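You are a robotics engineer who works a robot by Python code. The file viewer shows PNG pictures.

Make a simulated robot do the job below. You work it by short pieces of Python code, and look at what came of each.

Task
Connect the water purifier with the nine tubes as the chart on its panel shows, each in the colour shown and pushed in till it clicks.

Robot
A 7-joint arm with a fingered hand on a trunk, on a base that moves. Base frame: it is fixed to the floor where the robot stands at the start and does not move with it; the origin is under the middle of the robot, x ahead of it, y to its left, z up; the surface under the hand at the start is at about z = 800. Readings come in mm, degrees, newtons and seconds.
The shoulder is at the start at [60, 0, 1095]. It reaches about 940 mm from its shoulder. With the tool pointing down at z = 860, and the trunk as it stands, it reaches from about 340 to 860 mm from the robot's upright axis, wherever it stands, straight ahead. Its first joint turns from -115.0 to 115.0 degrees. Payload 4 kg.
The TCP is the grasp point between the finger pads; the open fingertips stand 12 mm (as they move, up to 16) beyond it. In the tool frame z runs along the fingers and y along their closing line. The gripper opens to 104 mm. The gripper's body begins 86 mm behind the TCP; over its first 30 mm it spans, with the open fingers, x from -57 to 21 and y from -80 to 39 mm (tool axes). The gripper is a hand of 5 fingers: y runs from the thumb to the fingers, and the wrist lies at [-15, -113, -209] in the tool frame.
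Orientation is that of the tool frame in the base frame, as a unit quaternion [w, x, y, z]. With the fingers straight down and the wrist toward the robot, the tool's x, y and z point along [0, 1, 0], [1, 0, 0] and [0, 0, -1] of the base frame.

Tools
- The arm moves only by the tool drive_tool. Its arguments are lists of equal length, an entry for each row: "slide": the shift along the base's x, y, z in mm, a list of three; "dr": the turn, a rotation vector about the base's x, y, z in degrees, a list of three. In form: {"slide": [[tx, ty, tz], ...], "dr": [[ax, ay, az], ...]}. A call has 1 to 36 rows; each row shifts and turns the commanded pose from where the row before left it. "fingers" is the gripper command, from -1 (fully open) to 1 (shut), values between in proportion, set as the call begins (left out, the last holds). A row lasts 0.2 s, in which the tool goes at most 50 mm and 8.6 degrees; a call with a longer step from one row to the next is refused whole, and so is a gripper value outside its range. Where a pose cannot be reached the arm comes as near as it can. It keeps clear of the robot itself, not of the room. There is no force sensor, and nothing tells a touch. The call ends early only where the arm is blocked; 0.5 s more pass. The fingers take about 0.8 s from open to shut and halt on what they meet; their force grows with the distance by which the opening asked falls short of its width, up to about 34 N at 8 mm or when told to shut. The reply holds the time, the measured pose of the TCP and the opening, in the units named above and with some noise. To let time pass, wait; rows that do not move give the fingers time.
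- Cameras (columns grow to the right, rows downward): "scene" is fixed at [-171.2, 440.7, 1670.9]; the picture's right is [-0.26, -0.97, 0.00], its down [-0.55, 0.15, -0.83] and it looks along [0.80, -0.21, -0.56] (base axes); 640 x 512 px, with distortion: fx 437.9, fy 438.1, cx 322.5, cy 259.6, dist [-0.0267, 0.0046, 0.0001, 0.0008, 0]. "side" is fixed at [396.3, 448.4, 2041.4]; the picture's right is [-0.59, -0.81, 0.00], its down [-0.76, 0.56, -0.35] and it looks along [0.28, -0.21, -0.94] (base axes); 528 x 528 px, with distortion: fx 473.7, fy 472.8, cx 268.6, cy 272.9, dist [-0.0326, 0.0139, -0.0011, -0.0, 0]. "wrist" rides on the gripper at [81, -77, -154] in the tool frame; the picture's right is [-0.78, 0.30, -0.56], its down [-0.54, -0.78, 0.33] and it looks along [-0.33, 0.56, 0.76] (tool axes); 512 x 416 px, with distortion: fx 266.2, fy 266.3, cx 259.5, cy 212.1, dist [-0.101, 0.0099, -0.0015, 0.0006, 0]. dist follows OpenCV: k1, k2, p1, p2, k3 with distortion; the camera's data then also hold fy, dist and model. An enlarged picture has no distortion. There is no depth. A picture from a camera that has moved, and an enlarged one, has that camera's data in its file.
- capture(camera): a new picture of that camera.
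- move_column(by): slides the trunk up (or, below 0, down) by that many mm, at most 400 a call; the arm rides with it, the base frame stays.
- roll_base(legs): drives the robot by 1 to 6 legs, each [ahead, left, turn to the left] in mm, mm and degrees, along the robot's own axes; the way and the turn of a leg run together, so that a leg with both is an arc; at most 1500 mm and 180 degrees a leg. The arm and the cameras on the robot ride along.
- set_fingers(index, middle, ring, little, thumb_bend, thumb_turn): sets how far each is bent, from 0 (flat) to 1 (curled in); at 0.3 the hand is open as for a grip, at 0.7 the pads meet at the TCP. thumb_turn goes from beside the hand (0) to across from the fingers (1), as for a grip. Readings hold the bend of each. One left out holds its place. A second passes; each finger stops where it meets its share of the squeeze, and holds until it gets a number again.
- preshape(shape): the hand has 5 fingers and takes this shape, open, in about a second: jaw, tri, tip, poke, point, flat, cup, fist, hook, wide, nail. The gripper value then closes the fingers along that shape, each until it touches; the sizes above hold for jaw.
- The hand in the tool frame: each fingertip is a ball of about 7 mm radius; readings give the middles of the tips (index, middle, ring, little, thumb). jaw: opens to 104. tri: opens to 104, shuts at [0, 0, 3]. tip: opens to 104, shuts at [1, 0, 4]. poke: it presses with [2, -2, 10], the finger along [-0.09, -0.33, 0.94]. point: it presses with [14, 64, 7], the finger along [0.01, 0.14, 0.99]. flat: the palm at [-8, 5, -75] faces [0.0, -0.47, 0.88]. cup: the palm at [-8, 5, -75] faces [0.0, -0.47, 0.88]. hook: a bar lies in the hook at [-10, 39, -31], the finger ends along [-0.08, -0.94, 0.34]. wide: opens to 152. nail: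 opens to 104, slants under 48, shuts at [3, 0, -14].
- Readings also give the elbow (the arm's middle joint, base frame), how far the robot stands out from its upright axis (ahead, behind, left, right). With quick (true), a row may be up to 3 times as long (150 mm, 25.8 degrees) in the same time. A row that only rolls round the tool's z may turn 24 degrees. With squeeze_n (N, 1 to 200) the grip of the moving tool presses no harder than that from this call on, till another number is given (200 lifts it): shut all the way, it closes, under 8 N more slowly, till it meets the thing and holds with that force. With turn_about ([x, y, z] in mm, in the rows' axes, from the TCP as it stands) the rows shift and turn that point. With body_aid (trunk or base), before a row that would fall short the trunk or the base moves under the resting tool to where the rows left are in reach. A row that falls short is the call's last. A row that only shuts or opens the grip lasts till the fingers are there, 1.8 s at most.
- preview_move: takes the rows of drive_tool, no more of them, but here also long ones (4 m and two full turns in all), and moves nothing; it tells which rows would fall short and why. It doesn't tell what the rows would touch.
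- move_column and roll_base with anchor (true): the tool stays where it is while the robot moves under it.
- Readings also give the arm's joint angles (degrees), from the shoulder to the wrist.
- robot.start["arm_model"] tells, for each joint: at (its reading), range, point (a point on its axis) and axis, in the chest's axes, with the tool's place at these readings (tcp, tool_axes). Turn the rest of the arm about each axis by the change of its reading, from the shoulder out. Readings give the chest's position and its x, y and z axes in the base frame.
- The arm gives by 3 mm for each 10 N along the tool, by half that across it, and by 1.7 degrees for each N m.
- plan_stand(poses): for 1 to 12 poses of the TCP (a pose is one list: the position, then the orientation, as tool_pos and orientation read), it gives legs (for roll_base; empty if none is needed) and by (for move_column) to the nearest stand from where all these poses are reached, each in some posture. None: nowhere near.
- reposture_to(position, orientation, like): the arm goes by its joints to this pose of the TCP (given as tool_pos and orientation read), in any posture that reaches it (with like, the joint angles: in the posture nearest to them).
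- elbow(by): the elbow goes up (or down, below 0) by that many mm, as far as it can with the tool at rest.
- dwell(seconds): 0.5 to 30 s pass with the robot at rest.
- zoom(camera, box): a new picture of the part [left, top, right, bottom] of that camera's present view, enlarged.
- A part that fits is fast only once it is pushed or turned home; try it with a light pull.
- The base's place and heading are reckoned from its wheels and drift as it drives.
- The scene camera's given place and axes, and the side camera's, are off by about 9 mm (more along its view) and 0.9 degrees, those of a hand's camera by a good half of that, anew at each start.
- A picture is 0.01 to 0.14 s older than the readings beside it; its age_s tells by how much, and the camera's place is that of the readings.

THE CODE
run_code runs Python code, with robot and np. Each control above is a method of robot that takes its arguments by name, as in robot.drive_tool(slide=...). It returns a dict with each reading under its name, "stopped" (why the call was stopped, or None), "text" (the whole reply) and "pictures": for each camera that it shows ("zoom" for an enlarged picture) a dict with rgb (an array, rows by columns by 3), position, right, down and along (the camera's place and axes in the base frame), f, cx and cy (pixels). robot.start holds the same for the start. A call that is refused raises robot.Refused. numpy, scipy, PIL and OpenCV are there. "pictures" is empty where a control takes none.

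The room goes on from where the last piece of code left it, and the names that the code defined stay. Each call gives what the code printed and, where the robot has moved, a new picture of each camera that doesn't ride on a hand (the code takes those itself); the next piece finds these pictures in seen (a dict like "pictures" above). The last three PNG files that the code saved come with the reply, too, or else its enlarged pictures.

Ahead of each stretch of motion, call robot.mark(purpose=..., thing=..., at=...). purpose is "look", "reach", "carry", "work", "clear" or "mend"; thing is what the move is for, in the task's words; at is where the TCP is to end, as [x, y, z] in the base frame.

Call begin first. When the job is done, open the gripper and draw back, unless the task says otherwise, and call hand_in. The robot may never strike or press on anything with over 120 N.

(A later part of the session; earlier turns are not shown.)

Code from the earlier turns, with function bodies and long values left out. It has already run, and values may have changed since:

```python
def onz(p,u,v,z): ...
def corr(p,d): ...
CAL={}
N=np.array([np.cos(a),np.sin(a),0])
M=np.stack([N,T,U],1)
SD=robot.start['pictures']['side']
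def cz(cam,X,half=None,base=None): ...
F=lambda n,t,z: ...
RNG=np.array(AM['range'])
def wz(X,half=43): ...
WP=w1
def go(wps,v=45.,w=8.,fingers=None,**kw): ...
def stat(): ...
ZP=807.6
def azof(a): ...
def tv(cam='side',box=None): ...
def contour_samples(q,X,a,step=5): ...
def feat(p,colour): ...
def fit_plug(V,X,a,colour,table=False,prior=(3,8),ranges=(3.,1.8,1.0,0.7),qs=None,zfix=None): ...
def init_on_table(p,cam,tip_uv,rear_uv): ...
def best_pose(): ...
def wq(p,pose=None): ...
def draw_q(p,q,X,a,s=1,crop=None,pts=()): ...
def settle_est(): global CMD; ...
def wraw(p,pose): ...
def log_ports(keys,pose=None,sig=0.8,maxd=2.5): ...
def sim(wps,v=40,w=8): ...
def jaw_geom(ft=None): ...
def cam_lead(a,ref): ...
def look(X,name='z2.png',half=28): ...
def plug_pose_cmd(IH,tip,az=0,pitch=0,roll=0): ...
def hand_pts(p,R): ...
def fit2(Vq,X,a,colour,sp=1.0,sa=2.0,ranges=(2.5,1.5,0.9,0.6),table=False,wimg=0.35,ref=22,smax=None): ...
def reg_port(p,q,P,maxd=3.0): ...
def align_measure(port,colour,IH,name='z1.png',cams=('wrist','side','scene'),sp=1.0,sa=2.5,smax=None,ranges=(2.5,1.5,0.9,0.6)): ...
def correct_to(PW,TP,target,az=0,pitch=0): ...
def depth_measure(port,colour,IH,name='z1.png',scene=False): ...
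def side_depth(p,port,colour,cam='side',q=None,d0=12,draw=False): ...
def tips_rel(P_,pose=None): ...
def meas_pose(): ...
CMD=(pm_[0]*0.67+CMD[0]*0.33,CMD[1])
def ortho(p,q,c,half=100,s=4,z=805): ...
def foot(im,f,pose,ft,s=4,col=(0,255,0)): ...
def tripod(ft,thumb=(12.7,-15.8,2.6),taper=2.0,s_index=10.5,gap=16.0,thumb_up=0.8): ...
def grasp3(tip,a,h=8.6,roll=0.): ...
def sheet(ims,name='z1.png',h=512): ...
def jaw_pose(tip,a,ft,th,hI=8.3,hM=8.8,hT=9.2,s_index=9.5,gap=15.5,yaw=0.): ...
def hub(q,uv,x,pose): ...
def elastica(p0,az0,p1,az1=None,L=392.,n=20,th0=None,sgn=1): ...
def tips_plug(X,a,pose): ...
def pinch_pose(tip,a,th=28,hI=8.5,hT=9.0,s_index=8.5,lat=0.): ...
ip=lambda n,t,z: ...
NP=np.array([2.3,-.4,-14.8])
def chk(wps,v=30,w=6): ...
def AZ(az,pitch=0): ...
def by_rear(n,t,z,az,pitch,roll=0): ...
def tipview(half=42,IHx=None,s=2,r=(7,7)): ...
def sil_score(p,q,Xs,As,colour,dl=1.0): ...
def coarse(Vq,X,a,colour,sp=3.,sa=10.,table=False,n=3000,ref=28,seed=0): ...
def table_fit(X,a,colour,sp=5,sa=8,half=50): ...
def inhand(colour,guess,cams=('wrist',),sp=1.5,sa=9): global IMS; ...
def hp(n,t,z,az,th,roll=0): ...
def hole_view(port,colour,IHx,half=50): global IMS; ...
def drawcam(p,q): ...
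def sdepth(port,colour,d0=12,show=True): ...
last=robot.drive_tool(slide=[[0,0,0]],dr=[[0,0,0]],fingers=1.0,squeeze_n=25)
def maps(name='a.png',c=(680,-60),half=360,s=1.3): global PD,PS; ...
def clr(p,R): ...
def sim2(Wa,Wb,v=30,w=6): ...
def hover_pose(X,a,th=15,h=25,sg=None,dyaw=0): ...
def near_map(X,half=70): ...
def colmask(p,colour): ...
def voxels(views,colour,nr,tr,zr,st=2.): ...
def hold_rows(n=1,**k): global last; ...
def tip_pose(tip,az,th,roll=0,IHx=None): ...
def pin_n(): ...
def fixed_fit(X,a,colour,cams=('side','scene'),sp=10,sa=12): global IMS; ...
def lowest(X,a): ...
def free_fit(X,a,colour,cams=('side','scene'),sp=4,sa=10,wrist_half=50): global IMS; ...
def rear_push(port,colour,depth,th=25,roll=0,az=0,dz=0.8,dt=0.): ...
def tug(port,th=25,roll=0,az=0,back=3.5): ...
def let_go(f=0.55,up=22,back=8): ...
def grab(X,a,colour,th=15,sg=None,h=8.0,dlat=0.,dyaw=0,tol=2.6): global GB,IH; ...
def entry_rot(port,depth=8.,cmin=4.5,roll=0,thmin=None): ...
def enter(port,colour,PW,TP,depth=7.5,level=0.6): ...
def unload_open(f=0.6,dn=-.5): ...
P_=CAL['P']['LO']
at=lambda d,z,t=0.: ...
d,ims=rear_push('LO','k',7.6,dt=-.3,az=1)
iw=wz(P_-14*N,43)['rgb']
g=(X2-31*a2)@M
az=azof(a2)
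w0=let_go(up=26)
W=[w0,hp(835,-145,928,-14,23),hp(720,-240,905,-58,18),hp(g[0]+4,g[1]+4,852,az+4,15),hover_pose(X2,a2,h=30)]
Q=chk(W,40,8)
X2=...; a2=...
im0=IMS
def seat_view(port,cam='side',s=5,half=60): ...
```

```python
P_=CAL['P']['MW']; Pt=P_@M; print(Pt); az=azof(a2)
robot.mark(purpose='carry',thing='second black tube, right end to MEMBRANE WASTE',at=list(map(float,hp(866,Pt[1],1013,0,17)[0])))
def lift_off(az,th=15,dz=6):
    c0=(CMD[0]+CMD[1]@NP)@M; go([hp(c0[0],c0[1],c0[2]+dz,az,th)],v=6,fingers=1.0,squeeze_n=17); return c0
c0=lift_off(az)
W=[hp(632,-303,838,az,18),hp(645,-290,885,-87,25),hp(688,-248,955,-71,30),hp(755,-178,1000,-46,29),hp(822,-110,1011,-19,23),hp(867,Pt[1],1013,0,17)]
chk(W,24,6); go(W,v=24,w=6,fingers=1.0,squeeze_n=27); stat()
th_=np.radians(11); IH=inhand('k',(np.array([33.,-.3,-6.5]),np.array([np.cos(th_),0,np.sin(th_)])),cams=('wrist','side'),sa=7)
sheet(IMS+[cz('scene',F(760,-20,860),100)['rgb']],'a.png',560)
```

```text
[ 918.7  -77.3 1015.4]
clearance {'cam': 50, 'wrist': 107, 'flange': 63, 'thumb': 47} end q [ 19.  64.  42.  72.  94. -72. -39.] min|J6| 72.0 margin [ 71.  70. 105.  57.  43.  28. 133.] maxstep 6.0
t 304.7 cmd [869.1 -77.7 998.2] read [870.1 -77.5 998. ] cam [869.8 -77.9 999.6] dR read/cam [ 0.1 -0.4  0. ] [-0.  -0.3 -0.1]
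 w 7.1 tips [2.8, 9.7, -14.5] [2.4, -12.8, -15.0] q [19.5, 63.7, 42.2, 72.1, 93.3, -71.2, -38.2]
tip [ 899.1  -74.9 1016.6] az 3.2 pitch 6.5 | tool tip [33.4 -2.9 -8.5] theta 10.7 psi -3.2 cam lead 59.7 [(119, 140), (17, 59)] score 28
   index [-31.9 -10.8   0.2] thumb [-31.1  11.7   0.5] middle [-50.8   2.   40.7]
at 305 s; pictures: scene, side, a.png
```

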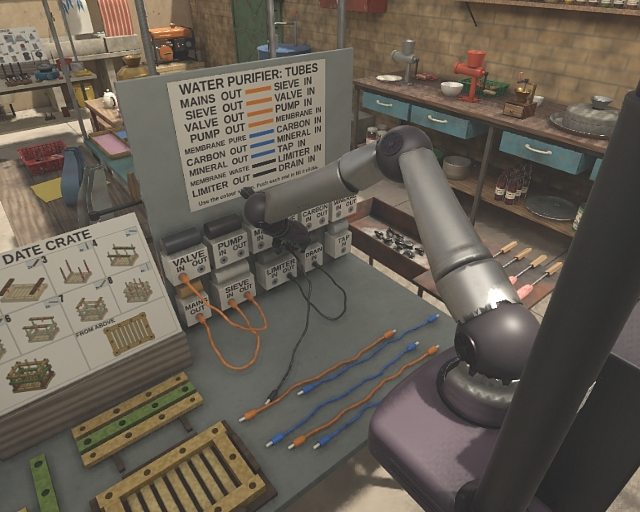

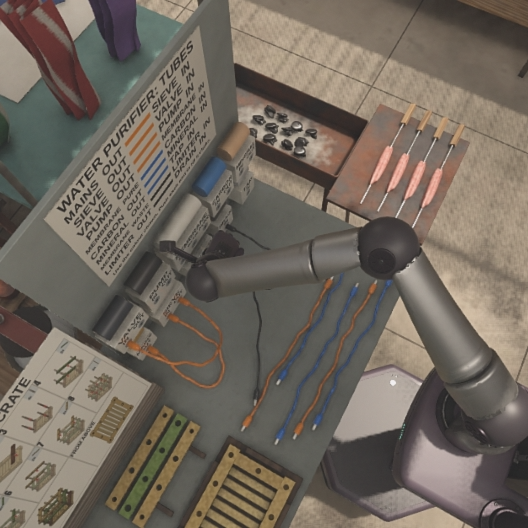

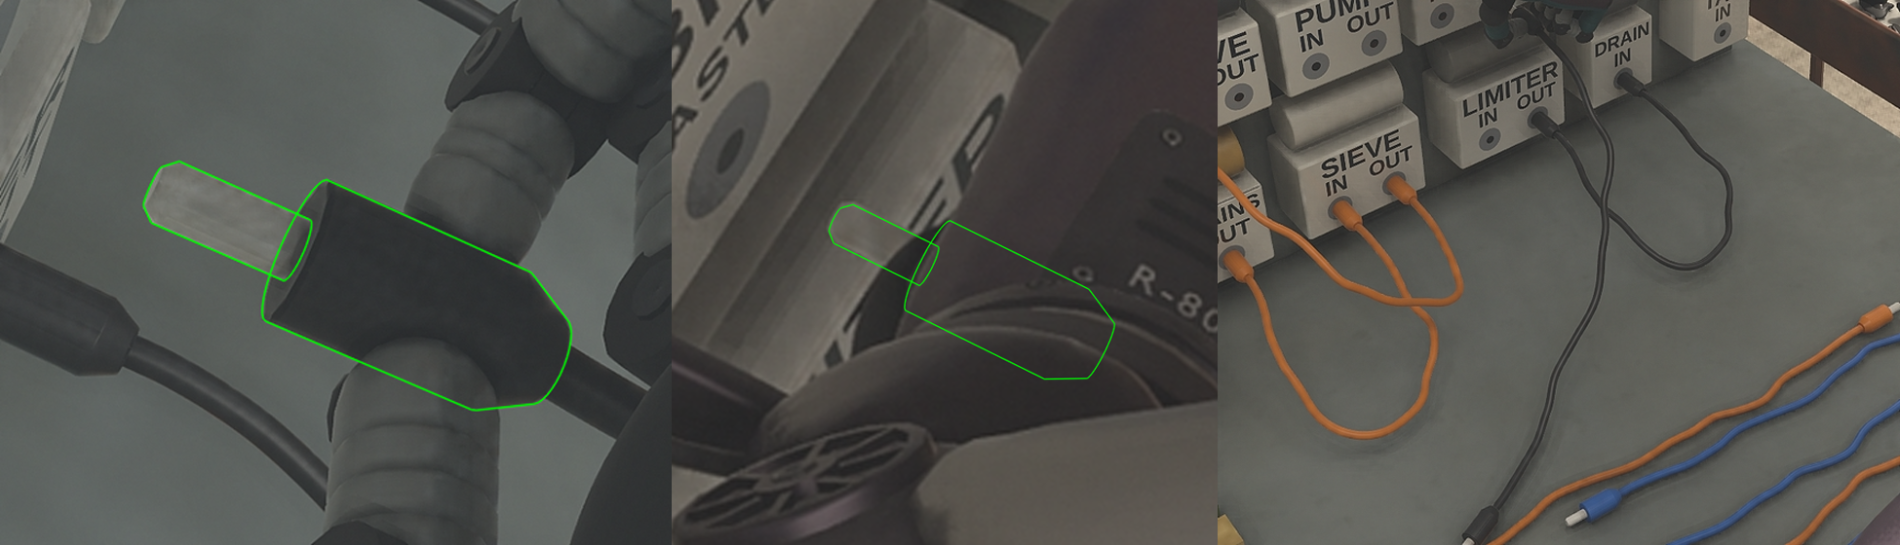

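```python
robot.mark(purpose='work',thing='push black tube into MEMBRANE WASTE',at=list(map(float,hp(903,Pt[1],1016,0,14)[0])))
eaz,eth,pit=entry_rot('MW',depth=15,cmin=5.5)
eaz=-1.5; sl=np.tan(np.radians(pit)); bias=F(-1,0,0)
go([tip_pose(P_+bias+F(-7,0,-7*sl),eaz,eth)],v=7,w=2.5); stat()
IH=inhand('k',IH,sp=.8,sa=2.5)
e=(best_pose()[0]+best_pose()[1]@IH[0]-P_)@M; print(e)
sheet(IMS+[draw_q(p,corr(p,CAL[c]),best_pose()[0]+best_pose()[1]@IH[0],best_pose()[1]@IH[1],4,(P_-14*N,70),pts=[P_]) for c,p in (('side',cz('side',P_-14*N)),('scene',cz('scene',P_-14*N)))],'a.png',560)
```

```text
entry az -3.2 tilt 15.7 plug pitch 5.0 {'cam': 6, 'wrist': 72, 'flange': 22, 'thumb': 8}
t 306.0 cmd [880.8 -79.4 997.5] read [880.7 -79.2 998. ] cam [881.  -79.6 998.3] dR read/cam [ 0.2 -0.5 -0.1] [ 0.1 -0.4 -0. ]
 w 7.1 tips [2.8, 9.7, -14.5] [2.4, -12.8, -15.0] q [18.1, 65.7, 42.2, 67.1, 94.8, -73.2, -40.9]
tip [ 910.6  -77.9 1014.5] az 1.3 pitch 4.9 | tool tip [33.2 -2.4 -7.7] theta 11.1 psi -2.8 cam lead 58.1 [(123, 141)] score 23
   index [-31.7 -10.5   0.8] thumb [-31.   12.    1.1] middle [-51.    2.2  41.2]
[-8.1 -0.5 -0.8]
at 306 s; pictures: scene, side, a.png
```

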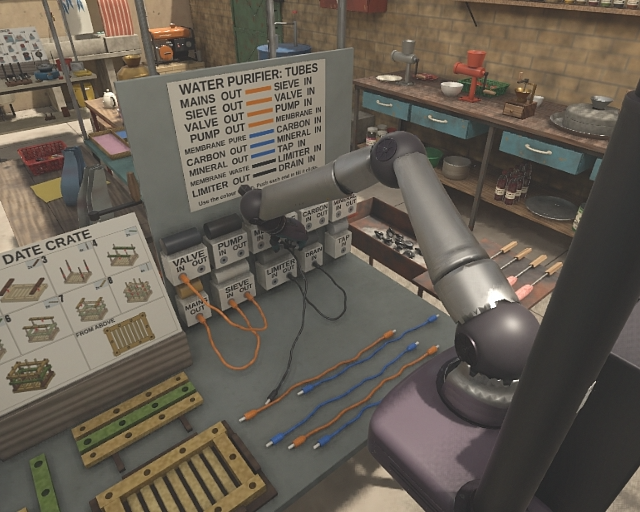

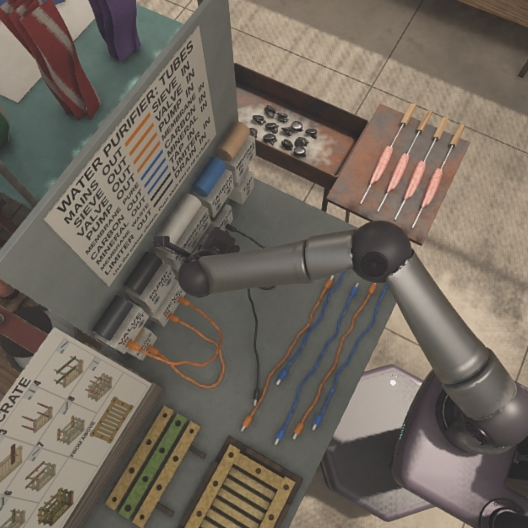

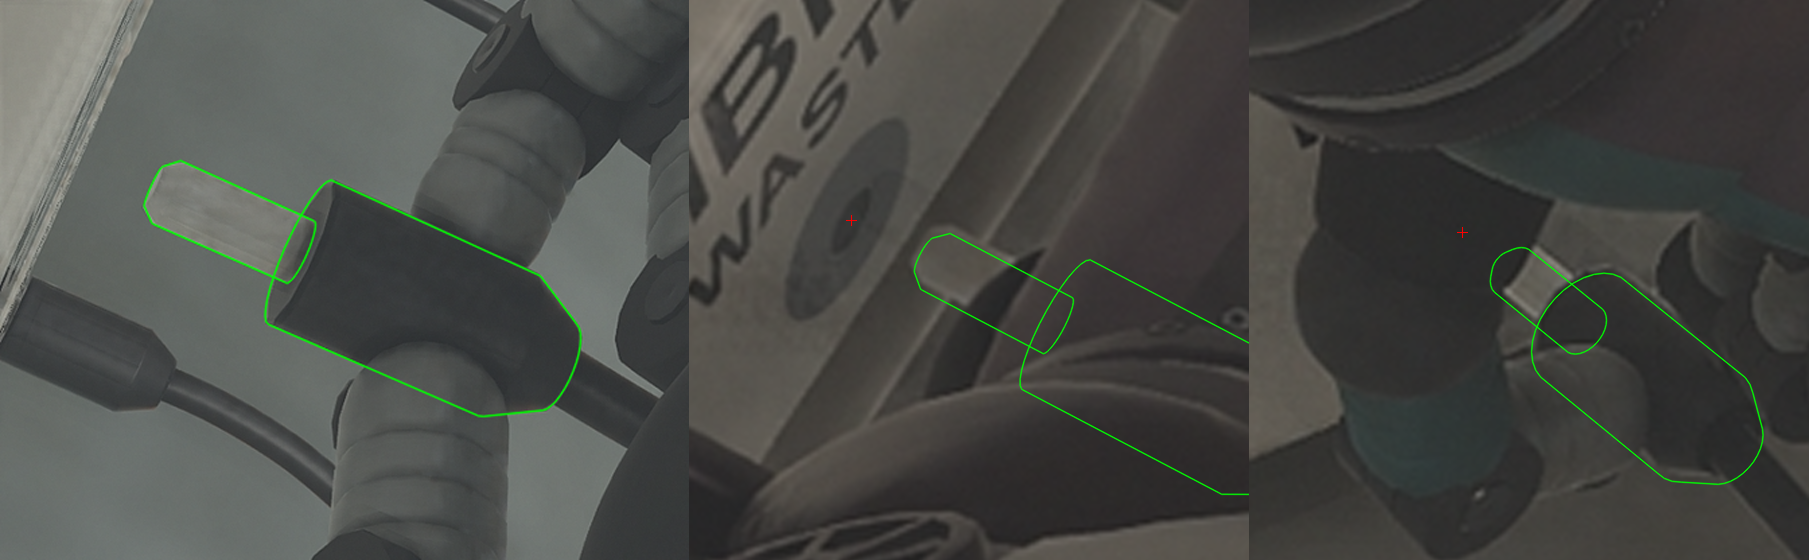

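```python
def upper_push(port,colour,e,pit,s,dt=0.,thadd=0.5):
    """e: tip-port now (n,t,z); s: pinch distance from the tip"""
    sl=np.tan(np.radians(pit)); base=best_pose()[0]; R=CMD[1]
    at=lambda d,z:(base+F(d-e[0],dt-e[1],z-e[2]),R)
    go([at(-2,-2*sl+.2),at(3.5,2*sl+.3),at(7.5,(s-3)*sl*.8+.4)],v=4,w=2); stat(); c=pin_n(); cc=(CMD[0]+R@NP)@M; print('lag',cc-c)
    if (cc-c)[0]>3.2: print('RESISTS'); return False
    Pt=CAL['P'][port]@M; nh=Pt[0]+15.1-s
    go([(F(nh+6,cc[1],cc[2]+(s-3)*sl*.2-.5)-R@NP,R)],v=3.5); stat(); c=pin_n(); print('pinch',c,'home at %.1f'%nh,'lag %.1f'%(nh+6-c[0])); return c[0]-nh
r=upper_push('MW','k',e+np.array([.8,-.5,0]),4.9,31.4)
sheet([wz(P_-20*N,55)['rgb'],cz('scene',P_-20*N,27)['rgb']],'a.png',560)
```

```text
t 307.5 cmd [ 895.6  -78.4 1001.1] read [ 894.1  -79.3 1001.5] cam [ 894.6  -78.8 1001.7] dR read/cam [ 0.1 -0.4  0. ] [ 0.  -0.3 -0.1]
 w 7.1 tips [2.8, 9.7, -14.5] [1.6, -12.7, -14.9] q [16.8, 67.2, 42.2, 62.8, 95.2, -74.0, -43.4]
lag [ 1.4  0.7 -0.5]
t 309.0 cmd [ 910.2  -78.4 1001.1] read [ 905.   -80.7 1000.8] cam [905.3 -77.8 999.9] dR read/cam [-0.  -0.2 -0.2] [-0.  -0.2 -0.4]
 w 7.2 tips [2.8, 9.7, -14.5] [1.3, -12.6, -16.1] q [15.4, 69.2, 42.1, 58.2, 95.4, -74.6, -45.7]
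pinch [ 903.3  -78.8 1015.2] home at 902.4 lag 5.1
at 309 s; pictures: scene, side, a.png
```

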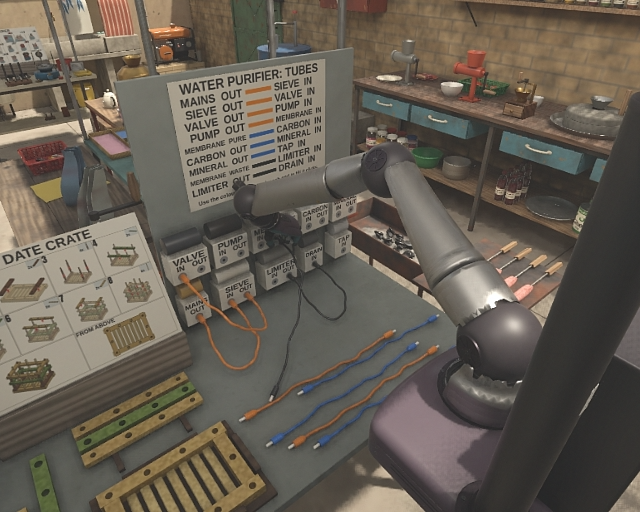

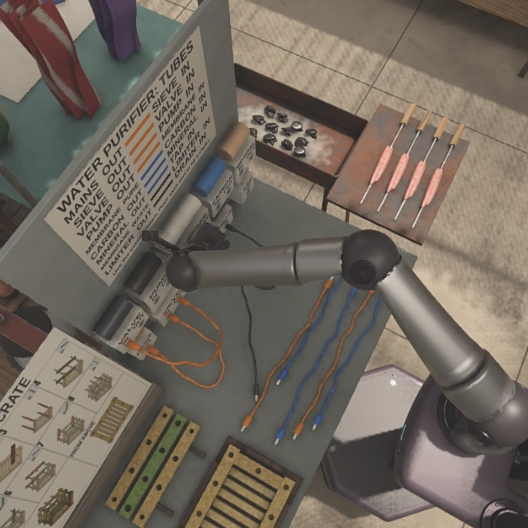

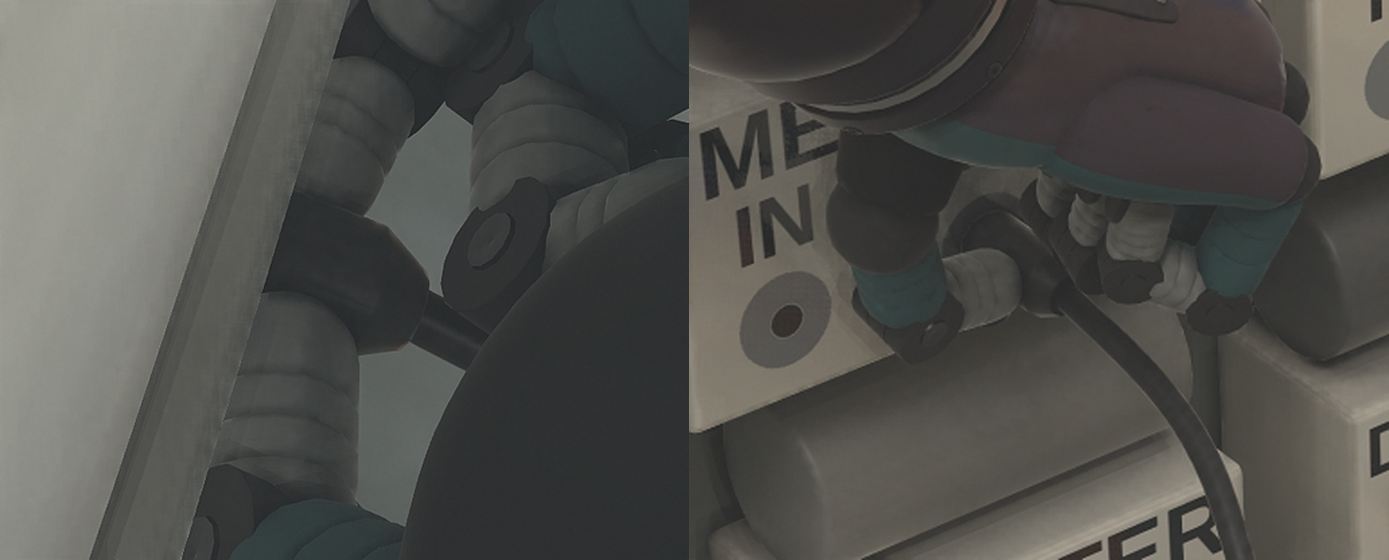

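```python
def upper_release(port,colour,az=0,roll=0):
    P_=CAL['P'][port]; Pt=P_@M
    tug(port); c=pin_n()
    robot.mark(purpose='clear',thing='tube at '+NAMES[port],at=list(map(float,hp(883,Pt[1],Pt[2]+3,az,24,roll)[0])))
    R=CMD[1]; go([(F(c[0]+.5,c[1],c[2])-R@NP,R)],v=6,fingers=0.55)
    go([hp(883,Pt[1],Pt[2]+3,az,24,roll)],v=11,w=5); stat()
    return [wz(P_-16*N,48)['rgb']]+seat_view(port)[1:]+seat_view(port,'scene')[1:]
NAMES=dict(MW='MEMBRANE WASTE',MI='MEMBRANE IN',MP='MEMBRANE PURE',VO='VALVE OUT',PI='PUMP IN',PO='PUMP OUT',CI='CARBON IN',CO='CARBON OUT',RI='MINERAL IN',RO='MINERAL OUT',LI='LIMITER IN',TI='TAP IN')
ims=upper_release('MW','k'); sheet(ims,'z1.png',560)
q=corr(SD,CAL['side']); t_=onz(q,256,401,804); r_=onz(q,255,388,812); print(t_@M,azof((t_-r_)/np.linalg.norm(t_-r_)))
X2,a2=free_fit(t_,(t_-r_)/np.linalg.norm(t_-r_),'k',sp=5,sa=10); sheet(IMS,'a.png',560)
```

```text
t 309.9 cmd [ 900.6  -78.4 1001.1] read [ 902.5  -79.8 1001.4] cam [ 903.4  -77.1 1001.1] dR read/cam [ 0.1 -0.2 -0.1] [ 0.1 -0.2 -0.2]
 w 6.7 tips [2.8, 9.7, -14.5] [2.7, -12.9, -15.0] q [16.0, 68.1, 42.2, 60.4, 95.3, -74.3, -44.6]
pulled [-2.2  0.8  0.9]
t 311.7 cmd [ 886.9  -77.7 1003.9] read [ 885.3  -77.  1005.1] cam [ 887.9  -78.6 1005.2] dR read/cam [ 0.2 -0.3  0.2] [ 0.1 -0.2 -0. ]
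 w 24.3 tips [2.4, 18.9, -14.0] [1.9, -19.6, -14.9] q [19.3, 63.0, 40.8, 73.8, 89.0, -66.9, -31.0]
[624.6 156.6 804. ] 123.53119541159532
plug [624.3 155.3 803.4] az 119.5 pitch -14.7 lowest 800.2 axis z at grip 811.3 [(55, 56), (52, 58)] score 59
at 312 s; pictures: scene, side, z1.png, a.png
```

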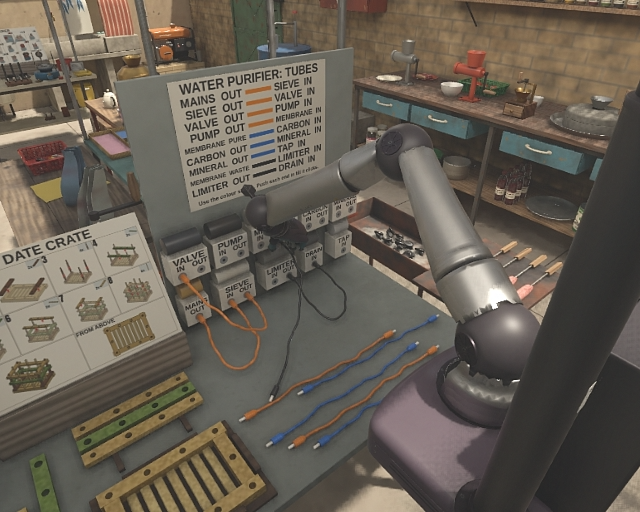

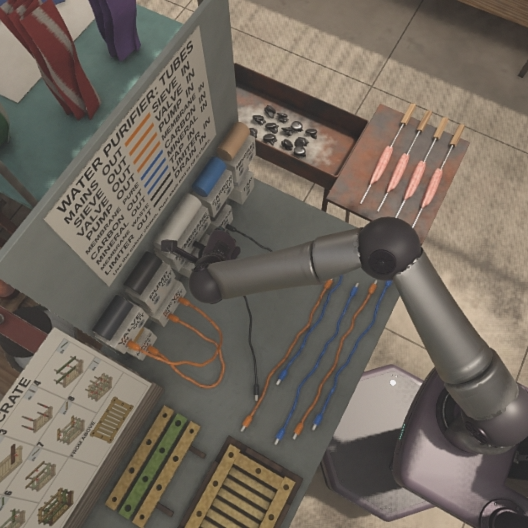

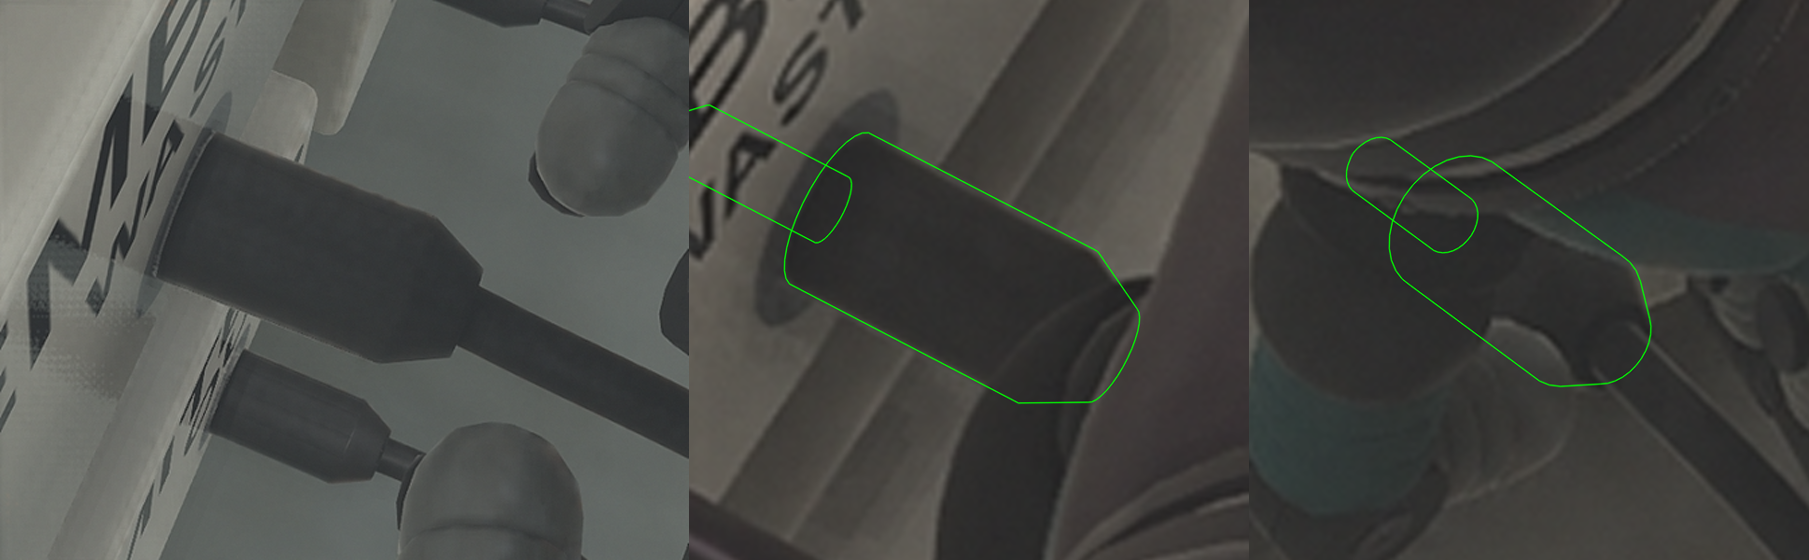

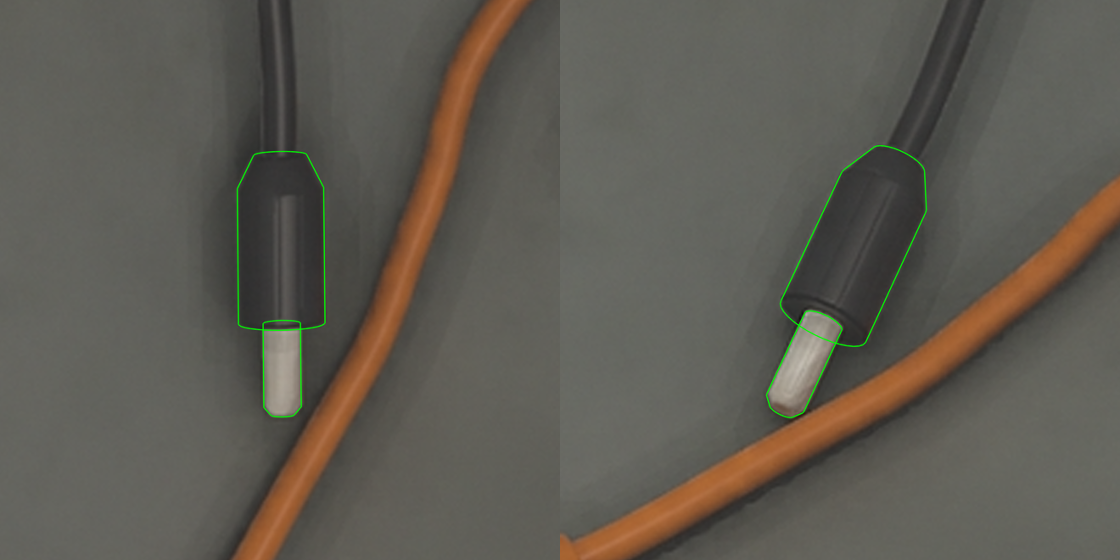

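```python
g=(X2-32*a2)@M; az=azof(a2); print(g)
W=[hp(870,-76,1042,2,24),hp(790,-30,1030,32,20),hp(690,50,950,78,14),hp(645,120,868,112,10),hp(g[0],g[1],834,az,10)]
Q=chk(W,40,8); print(Q[::2].round())
W2=[hp(g[0],g[1],812,az,10),hp(650,115,835,az-3,14),hp(690,60,850,90,20),hp(745,0,860,58,24),hp(805,-40,868,28,26),hp(866,-62,873,0,26)]
print(sim2(W,W2,40,8)[len(Q)::2].round())
```

```text
[639.6 128.3 811.6]
clearance {'cam': 65, 'wrist': 127, 'flange': 70, 'thumb': 46} end q [ 32.  76.  39. 112.   7. -21. -59.] min|J6| 21.0 margin [ 76.  66. 102.  31.  74.  48. 113.] maxstep 8.0
[[ 20.  61.  42.  76.  90. -67. -32.]
 [ 26.  54.  43.  91.  84. -58. -35.]
 [ 30.  49.  45. 103.  77. -49. -38.]
 [ 33.  48.  45. 112.  66. -41. -39.]
 [ 35.  50.  45. 118.  51. -36. -39.]
 [ 36.  55.  44. 120.  38. -33. -42.]
 [ 35.  61.  43. 121.  26. -30. -47.]
 [ 33.  68.  41. 118.  16. -26. -54.]
 [ 32.  76.  39. 112.   7. -21. -59.]]
[[ 32.  79.  38. 110.   5. -21. -60.]
 [ 39.  78.  42. 111.   8. -19. -55.]
 [ 43.  79.  44. 111.  12. -25. -50.]
 [ 46.  80.  46. 111.  17. -33. -44.]
 [ 46.  82.  48. 109.  22. -42. -39.]
 [ 44.  83.  51. 105.  29. -51. -33.]
 [ 41.  85.  54.  99.  37. -60. -28.]
 [ 35.  88.  57.  89.  45. -69. -25.]
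 [ 29.  91.  60.  76.  53. -76. -23.]]
at 312 s; pictures: none, as the robot has not moved
```

```python
robot.mark(purpose='reach',thing='second black tube, free end',at=list(map(float,hp(*g,az,10)[0])))
go(W,v=40,w=8,fingers=0.6); stat()
X3,a3=free_fit(X2,a2,'k',cams=('wrist','side','scene'),sp=1.2,sa=2.5)
X4,a4=free_fit(X2,a2,'k',cams=('wrist',),sp=1.2,sa=2)
sheet(IMS+[cz('scene',X2-30*a2,30)['rgb']],'a.png',560)
```

```text
t 315.7 cmd [639.8 128.8 819. ] read [637.2 124.3 818.7] cam [637.7 126.7 818.7] dR read/cam [ 0.1  0.5 -0.3] [ 0.1  0.4 -0.4]
 w 22.0 tips [2.6, 17.5, -13.8] [3.4, -18.0, -15.5] q [32.7, 76.4, 39.2, 112.6, 7.4, -20.5, -60.4]
plug [624.2 155.6 805.3] az 119.6 pitch -14.9 lowest 802.1 axis z at grip 813.2 [(117, 137), (50, 56), (38, 58)] score 75
plug [625.6 155.8 802.4] az 120.0 pitch -14.1 lowest 799.0 axis z at grip 809.9 [(116, 137)] score 25
at 316 s; pictures: scene, side, a.png
```

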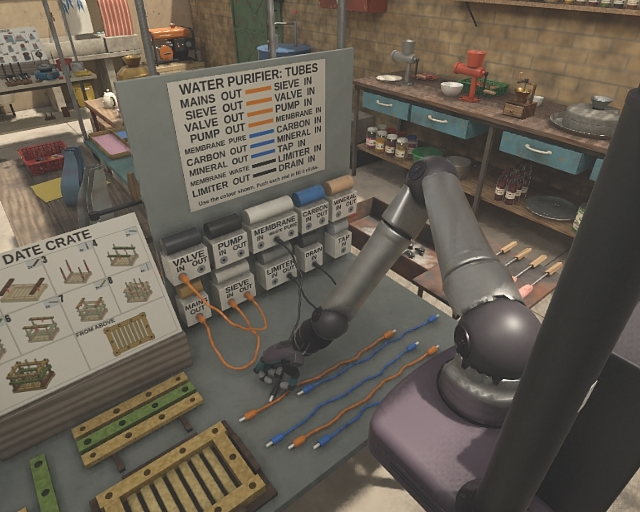

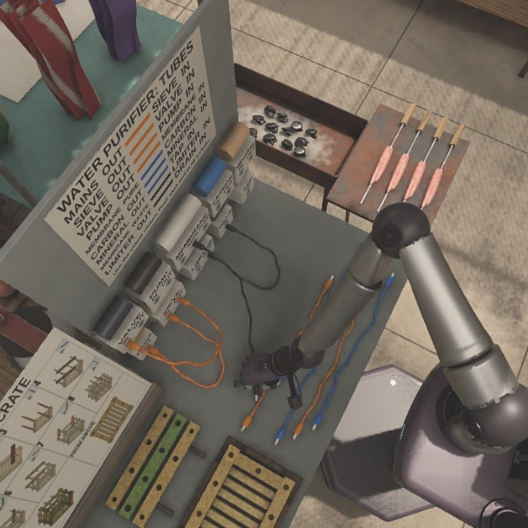

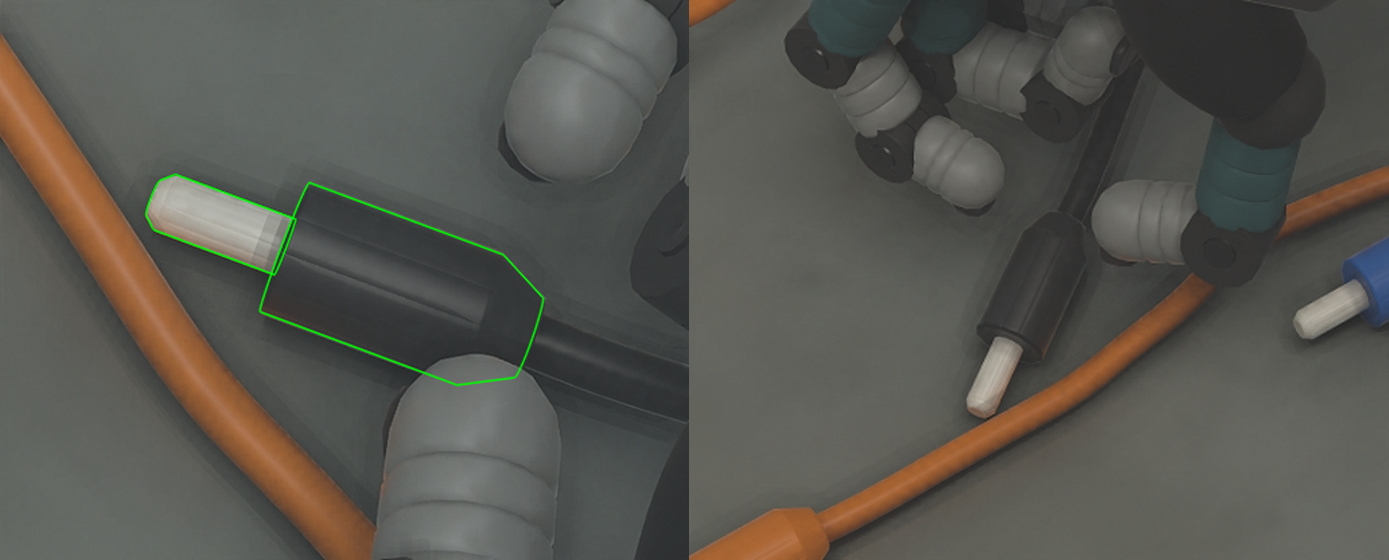

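```python
Xg=(X2+X4)/2; r=grab(Xg,a2,'k',th=10,sg=32,h=11.0,dlat=-1.5,tol=3)
sheet((IMS if r else [tipview(55)])+[cz('scene',X2-30*a2,27)['rgb']],'a.png',500)
```

```text
down at [640.8 129.4 810.8] tips [2.6, 17.5, -13.8] [3.0, -18.5, -14.5]
t 318.5 cmd [641.7 129.8 796. ] read [640.2 129.7 795.6] cam [641.7 130.1 795.9] dR read/cam [ 0.2  0.5 -0.4] [ 0.1  0.5 -0.5]
 w 10.8 tips [4.0, 12.1, -14.2] [3.2, -14.4, -16.2] q [31.9, 80.3, 38.5, 109.4, 5.7, -20.9, -60.6]
tip [625.5 156.3 802. ] az 121.6 pitch -13.6 | tool tip [31.3 -0.8 -0.6] theta 23.9 psi -2.2 cam lead 15.8 [(118, 143)] score 24
   index [-31.  -11.7   1.2] thumb [-31.5  14.8   3. ] middle [-58.5   5.1  33.2]
at 319 s; pictures: scene, side, a.png
```

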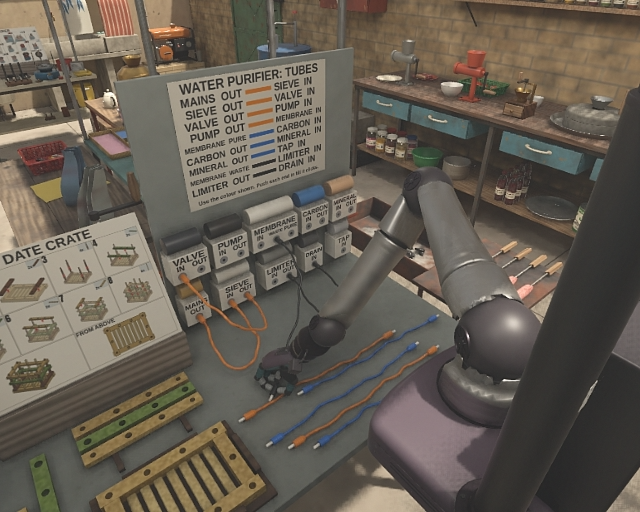

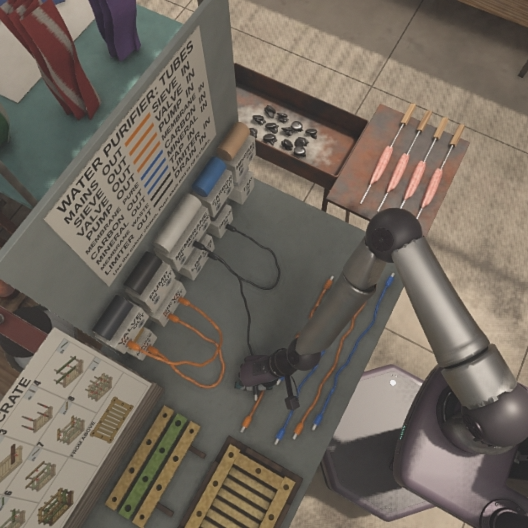

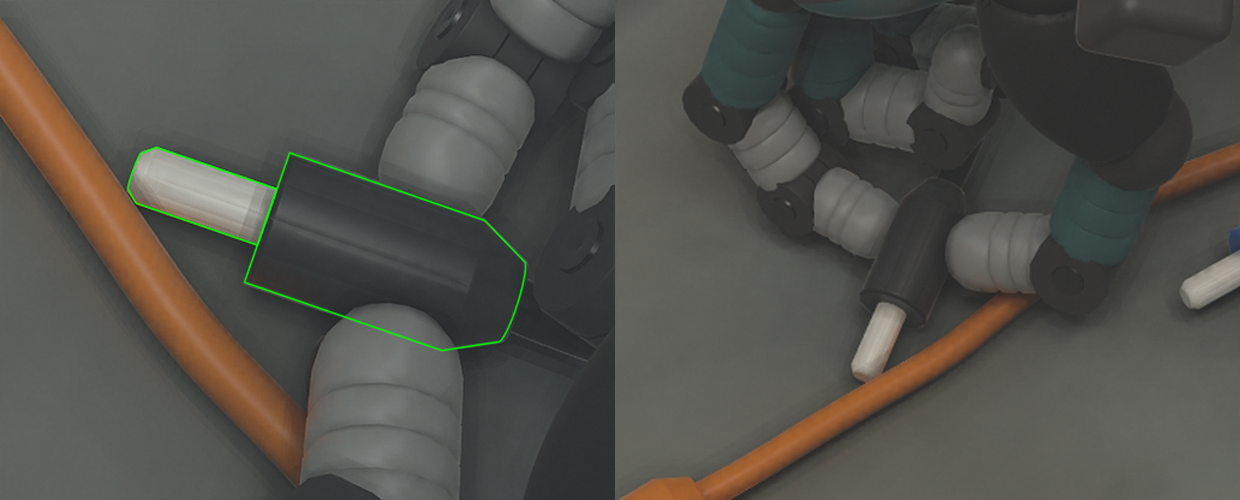

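```python
P_=CAL['P']['LI']; Pt=P_@M; print(Pt); az=azof(a2)
robot.mark(purpose='carry',thing='second black tube, free end to LIMITER IN',at=list(map(float,hp(867,Pt[1],873,0,26)[0])))
hold_rows(fingers=1.0,squeeze_n=15); print(last['width'],last['fingertips'][0],last['fingertips'][4])
c0=lift_off(az,10)
W=[hp(646,122,832,az-3,12),hp(664,96,846,104,17),hp(695,50,855,85,21),hp(747,-6,863,55,24),hp(807,-46,869,25,26),hp(866,Pt[1],872.5,0,26)]
chk(W,20,6); go(W,v=20,w=6,fingers=1.0,squeeze_n=25); stat()
th_=np.radians(22); IH=inhand('k',(np.array([32.,-.5,-2.5]),np.array([np.cos(th_),0,np.sin(th_)])),cams=('wrist','side'),sa=7)
sheet(IMS+[cz('scene',F(800,-40,900),90)['rgb']],'a.png',560)
```

```text
[918.7 -62.3 875.2]
9.1 [5.2, 11.1, -13.7] [1.9, -13.0, -16.4]
clearance {'cam': 29, 'wrist': 111, 'flange': 79, 'thumb': 56} end q [ 27.  92.  61.  71.  54. -78. -23.] min|J6| 21.0 margin [ 65.  63.  86.  40. 110.  37. 112.] maxstep 6.0
t 325.2 cmd [870.4 -62.7 858.2] read [869.2 -64.3 858.4] cam [871.1 -64.3 858. ] dR read/cam [ 0.3 -0.   0.2] [ 0.2 -0.1 -0.1]
 w 7.1 tips [4.0, 10.6, -14.5] [2.2, -12.9, -16.3] q [27.4, 92.0, 60.9, 72.2, 53.7, -77.9, -22.1]
tip [897.7 -60.4 872.6] az 5.8 pitch 0.4 | tool tip [31.  -3.4 -0.9] theta 25.6 psi -5.7 cam lead 15.6 [(119, 143), (38, 53)] score 54
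   index [-31.5 -10.9   0.3] thumb [-31.5  12.7   1.8] middle [-61.1   3.7  35.1]
at 326 s; pictures: scene, side, a.png
```

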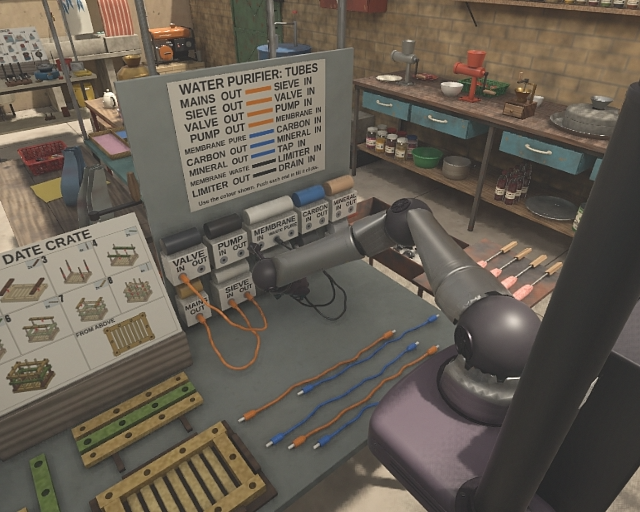

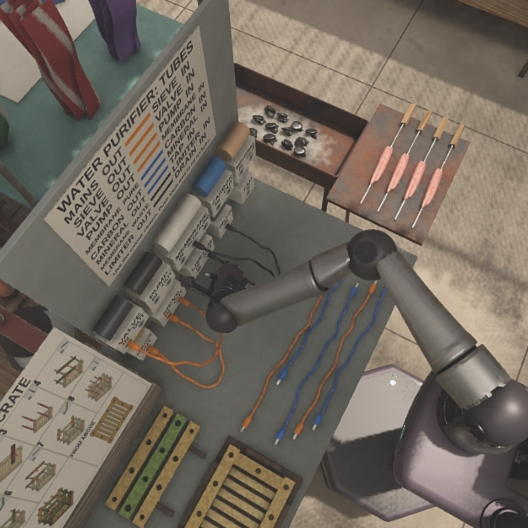

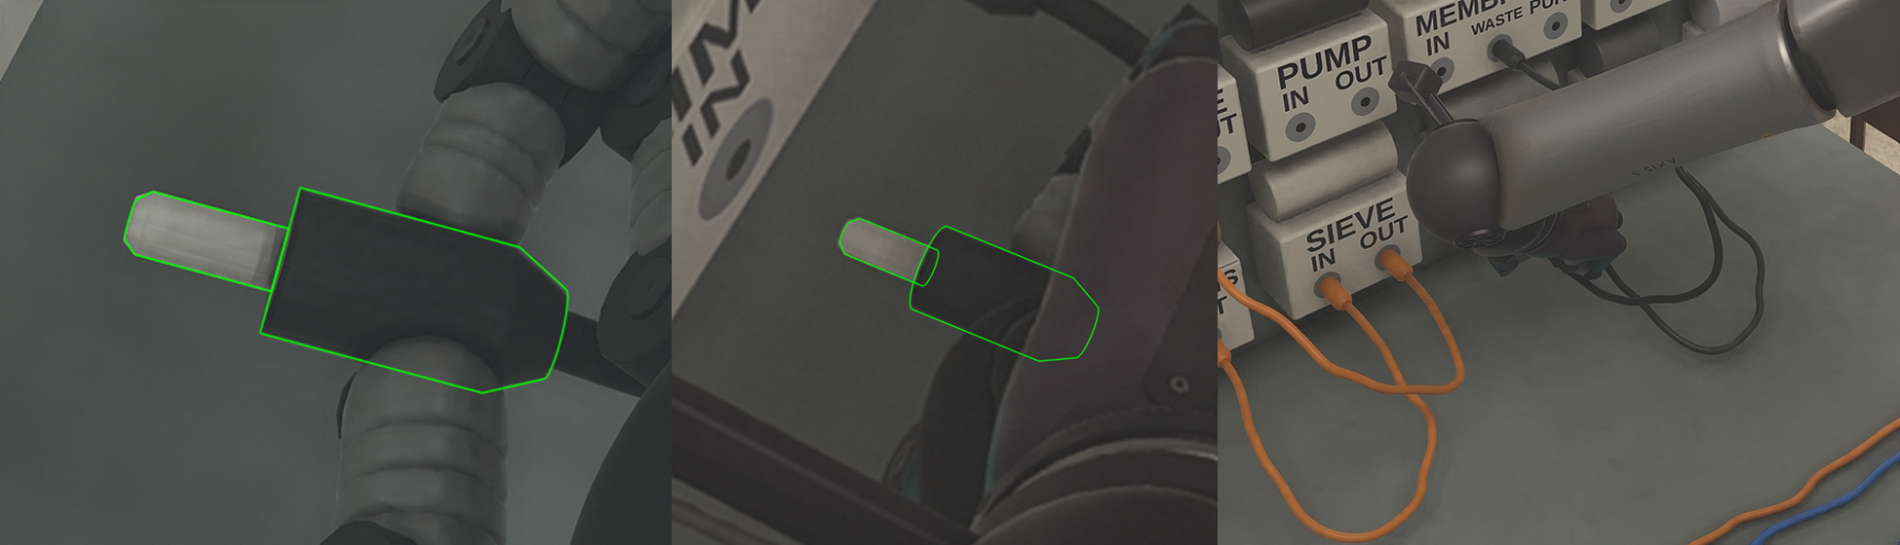

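```python
robot.mark(purpose='work',thing='push black tube into LIMITER IN',at=list(map(float,hp(891,Pt[1],875,0,25)[0])))
eaz,eth=-0.5,28.
go([tip_pose(P_+F(-6.5,-.2,-.3),eaz,eth)],v=7,w=3); stat()
IH=inhand('k',IH,sp=.8,sa=2.5)
IH,PW,TP=align_measure('LI','k',IH,name='a.png',cams=('wrist','side'))
```

```text
t 326.8 cmd [885.3 -65.7 859.6] read [883.4 -67.1 860. ] cam [884.9 -64.9 860.7] dR read/cam [-0.1  0.1 -0. ] [-0.  -0.  -0.1]
 w 7.1 tips [4.0, 10.6, -14.5] [2.2, -12.9, -16.3] q [26.1, 92.4, 60.7, 69.3, 52.8, -76.8, -21.5]
tip [911.5 -62.9 875.1] az 5.2 pitch 2.4 | tool tip [30.9 -3.2 -0.6] theta 25.6 psi -5.7 cam lead 15.6 [(113, 143)] score 31
   index [-31.5 -10.8   0.6] thumb [-31.5  12.8   2.1] middle [-61.1   3.8  35.4]
wrist port (array([ 0.5, -0. ,  0. ]), np.float64(0.33)) | side port (array([-0.2, -0.1,  0. ]), np.float64(0.36)) | 
 tip-port (n,t,z) [-6.8 -0.7 -0.3] az 5.1 pitch 2.4 predicted [-7.2 -0.6 -0.1] [(115, 143), (40, 54)]
at 327 s; pictures: scene, side, a.png
```

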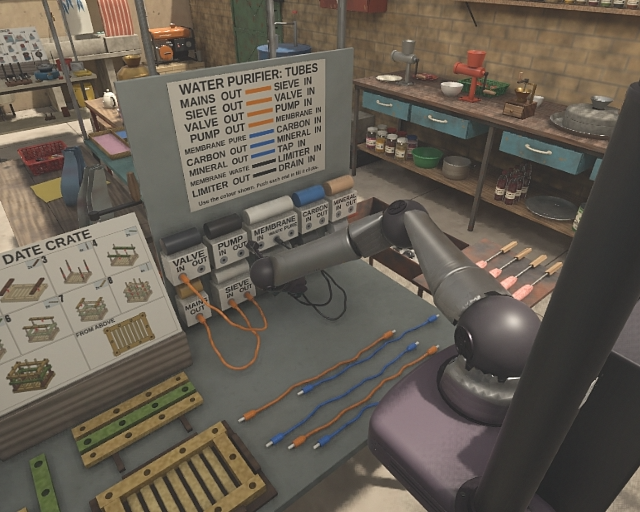

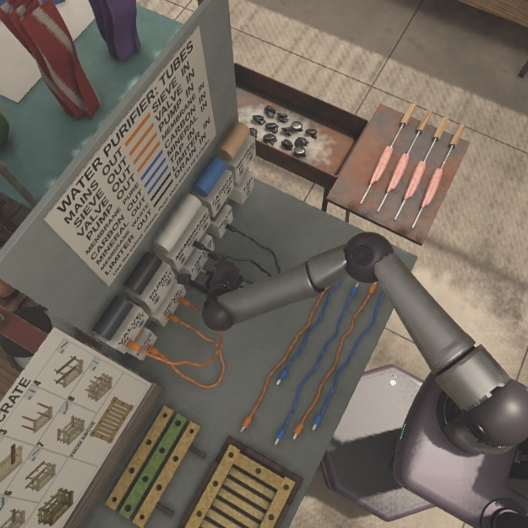

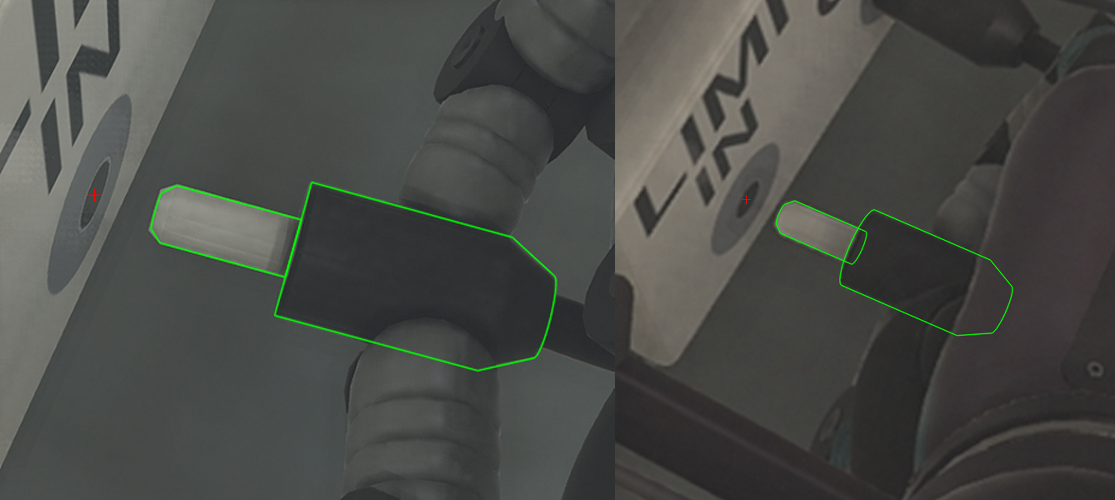

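```python
def enter(port,colour,PW,TP,depth=8.,level=0.8):
    P_=CAL['P'][port]; e=(PW[0]-P_)@M; ad=PW[1]@M; sl=ad[2]/ad[0]; st=ad[1]/ad[0]; base=TP[0]; R=CMD[1]; s=(PW[0]-(TP[0]+TP[1]@NP))@PW[1]
    at=lambda d,t,z:(base+F(d-e[0],t-e[1],z-e[2]),R)
    W=[at(min(-1.5,e[0]+2.5),-2.5*st,-2.5*sl),at(3.8,2.2*st,2.2*sl+.2),at(depth+1.5,2.2*st+level*(s-3)*st*.8,2.2*sl+level*(s-3)*sl+.4)]
    print('clr',clr(*W[-1])['cam']); go(W,v=3.8,w=2); stat()
    return hole_view(port,colour,IH)
IHb,PW,TP=enter('LI','k',PW,TP); sheet(IMS,'a.png',560)
```

```text
clr 4.522005715033515
t 328.5 cmd [900.8 -63.3 861.9] read [898.1 -64.7 860.7] cam [899.2 -64.1 861. ] dR read/cam [-0.   0.  -0.1] [-0.   0.2 -0.3]
 w 7.1 tips [4.0, 10.6, -14.5] [0.9, -12.3, -16.1] q [24.1, 93.0, 61.0, 64.9, 53.7, -75.8, -23.8]
 tip-port [ 6.6  0.3 -1.5] az 4.7 pitch 0.2 hand says [7.4 0.7 0.4] [(62, 90), (14, 36)] | theta 27.7 index [-31.1 -10.5   1.5] thumb [-32.4  12.6   2.2] cam clr 6
at 329 s; pictures: scene, side, a.png
```

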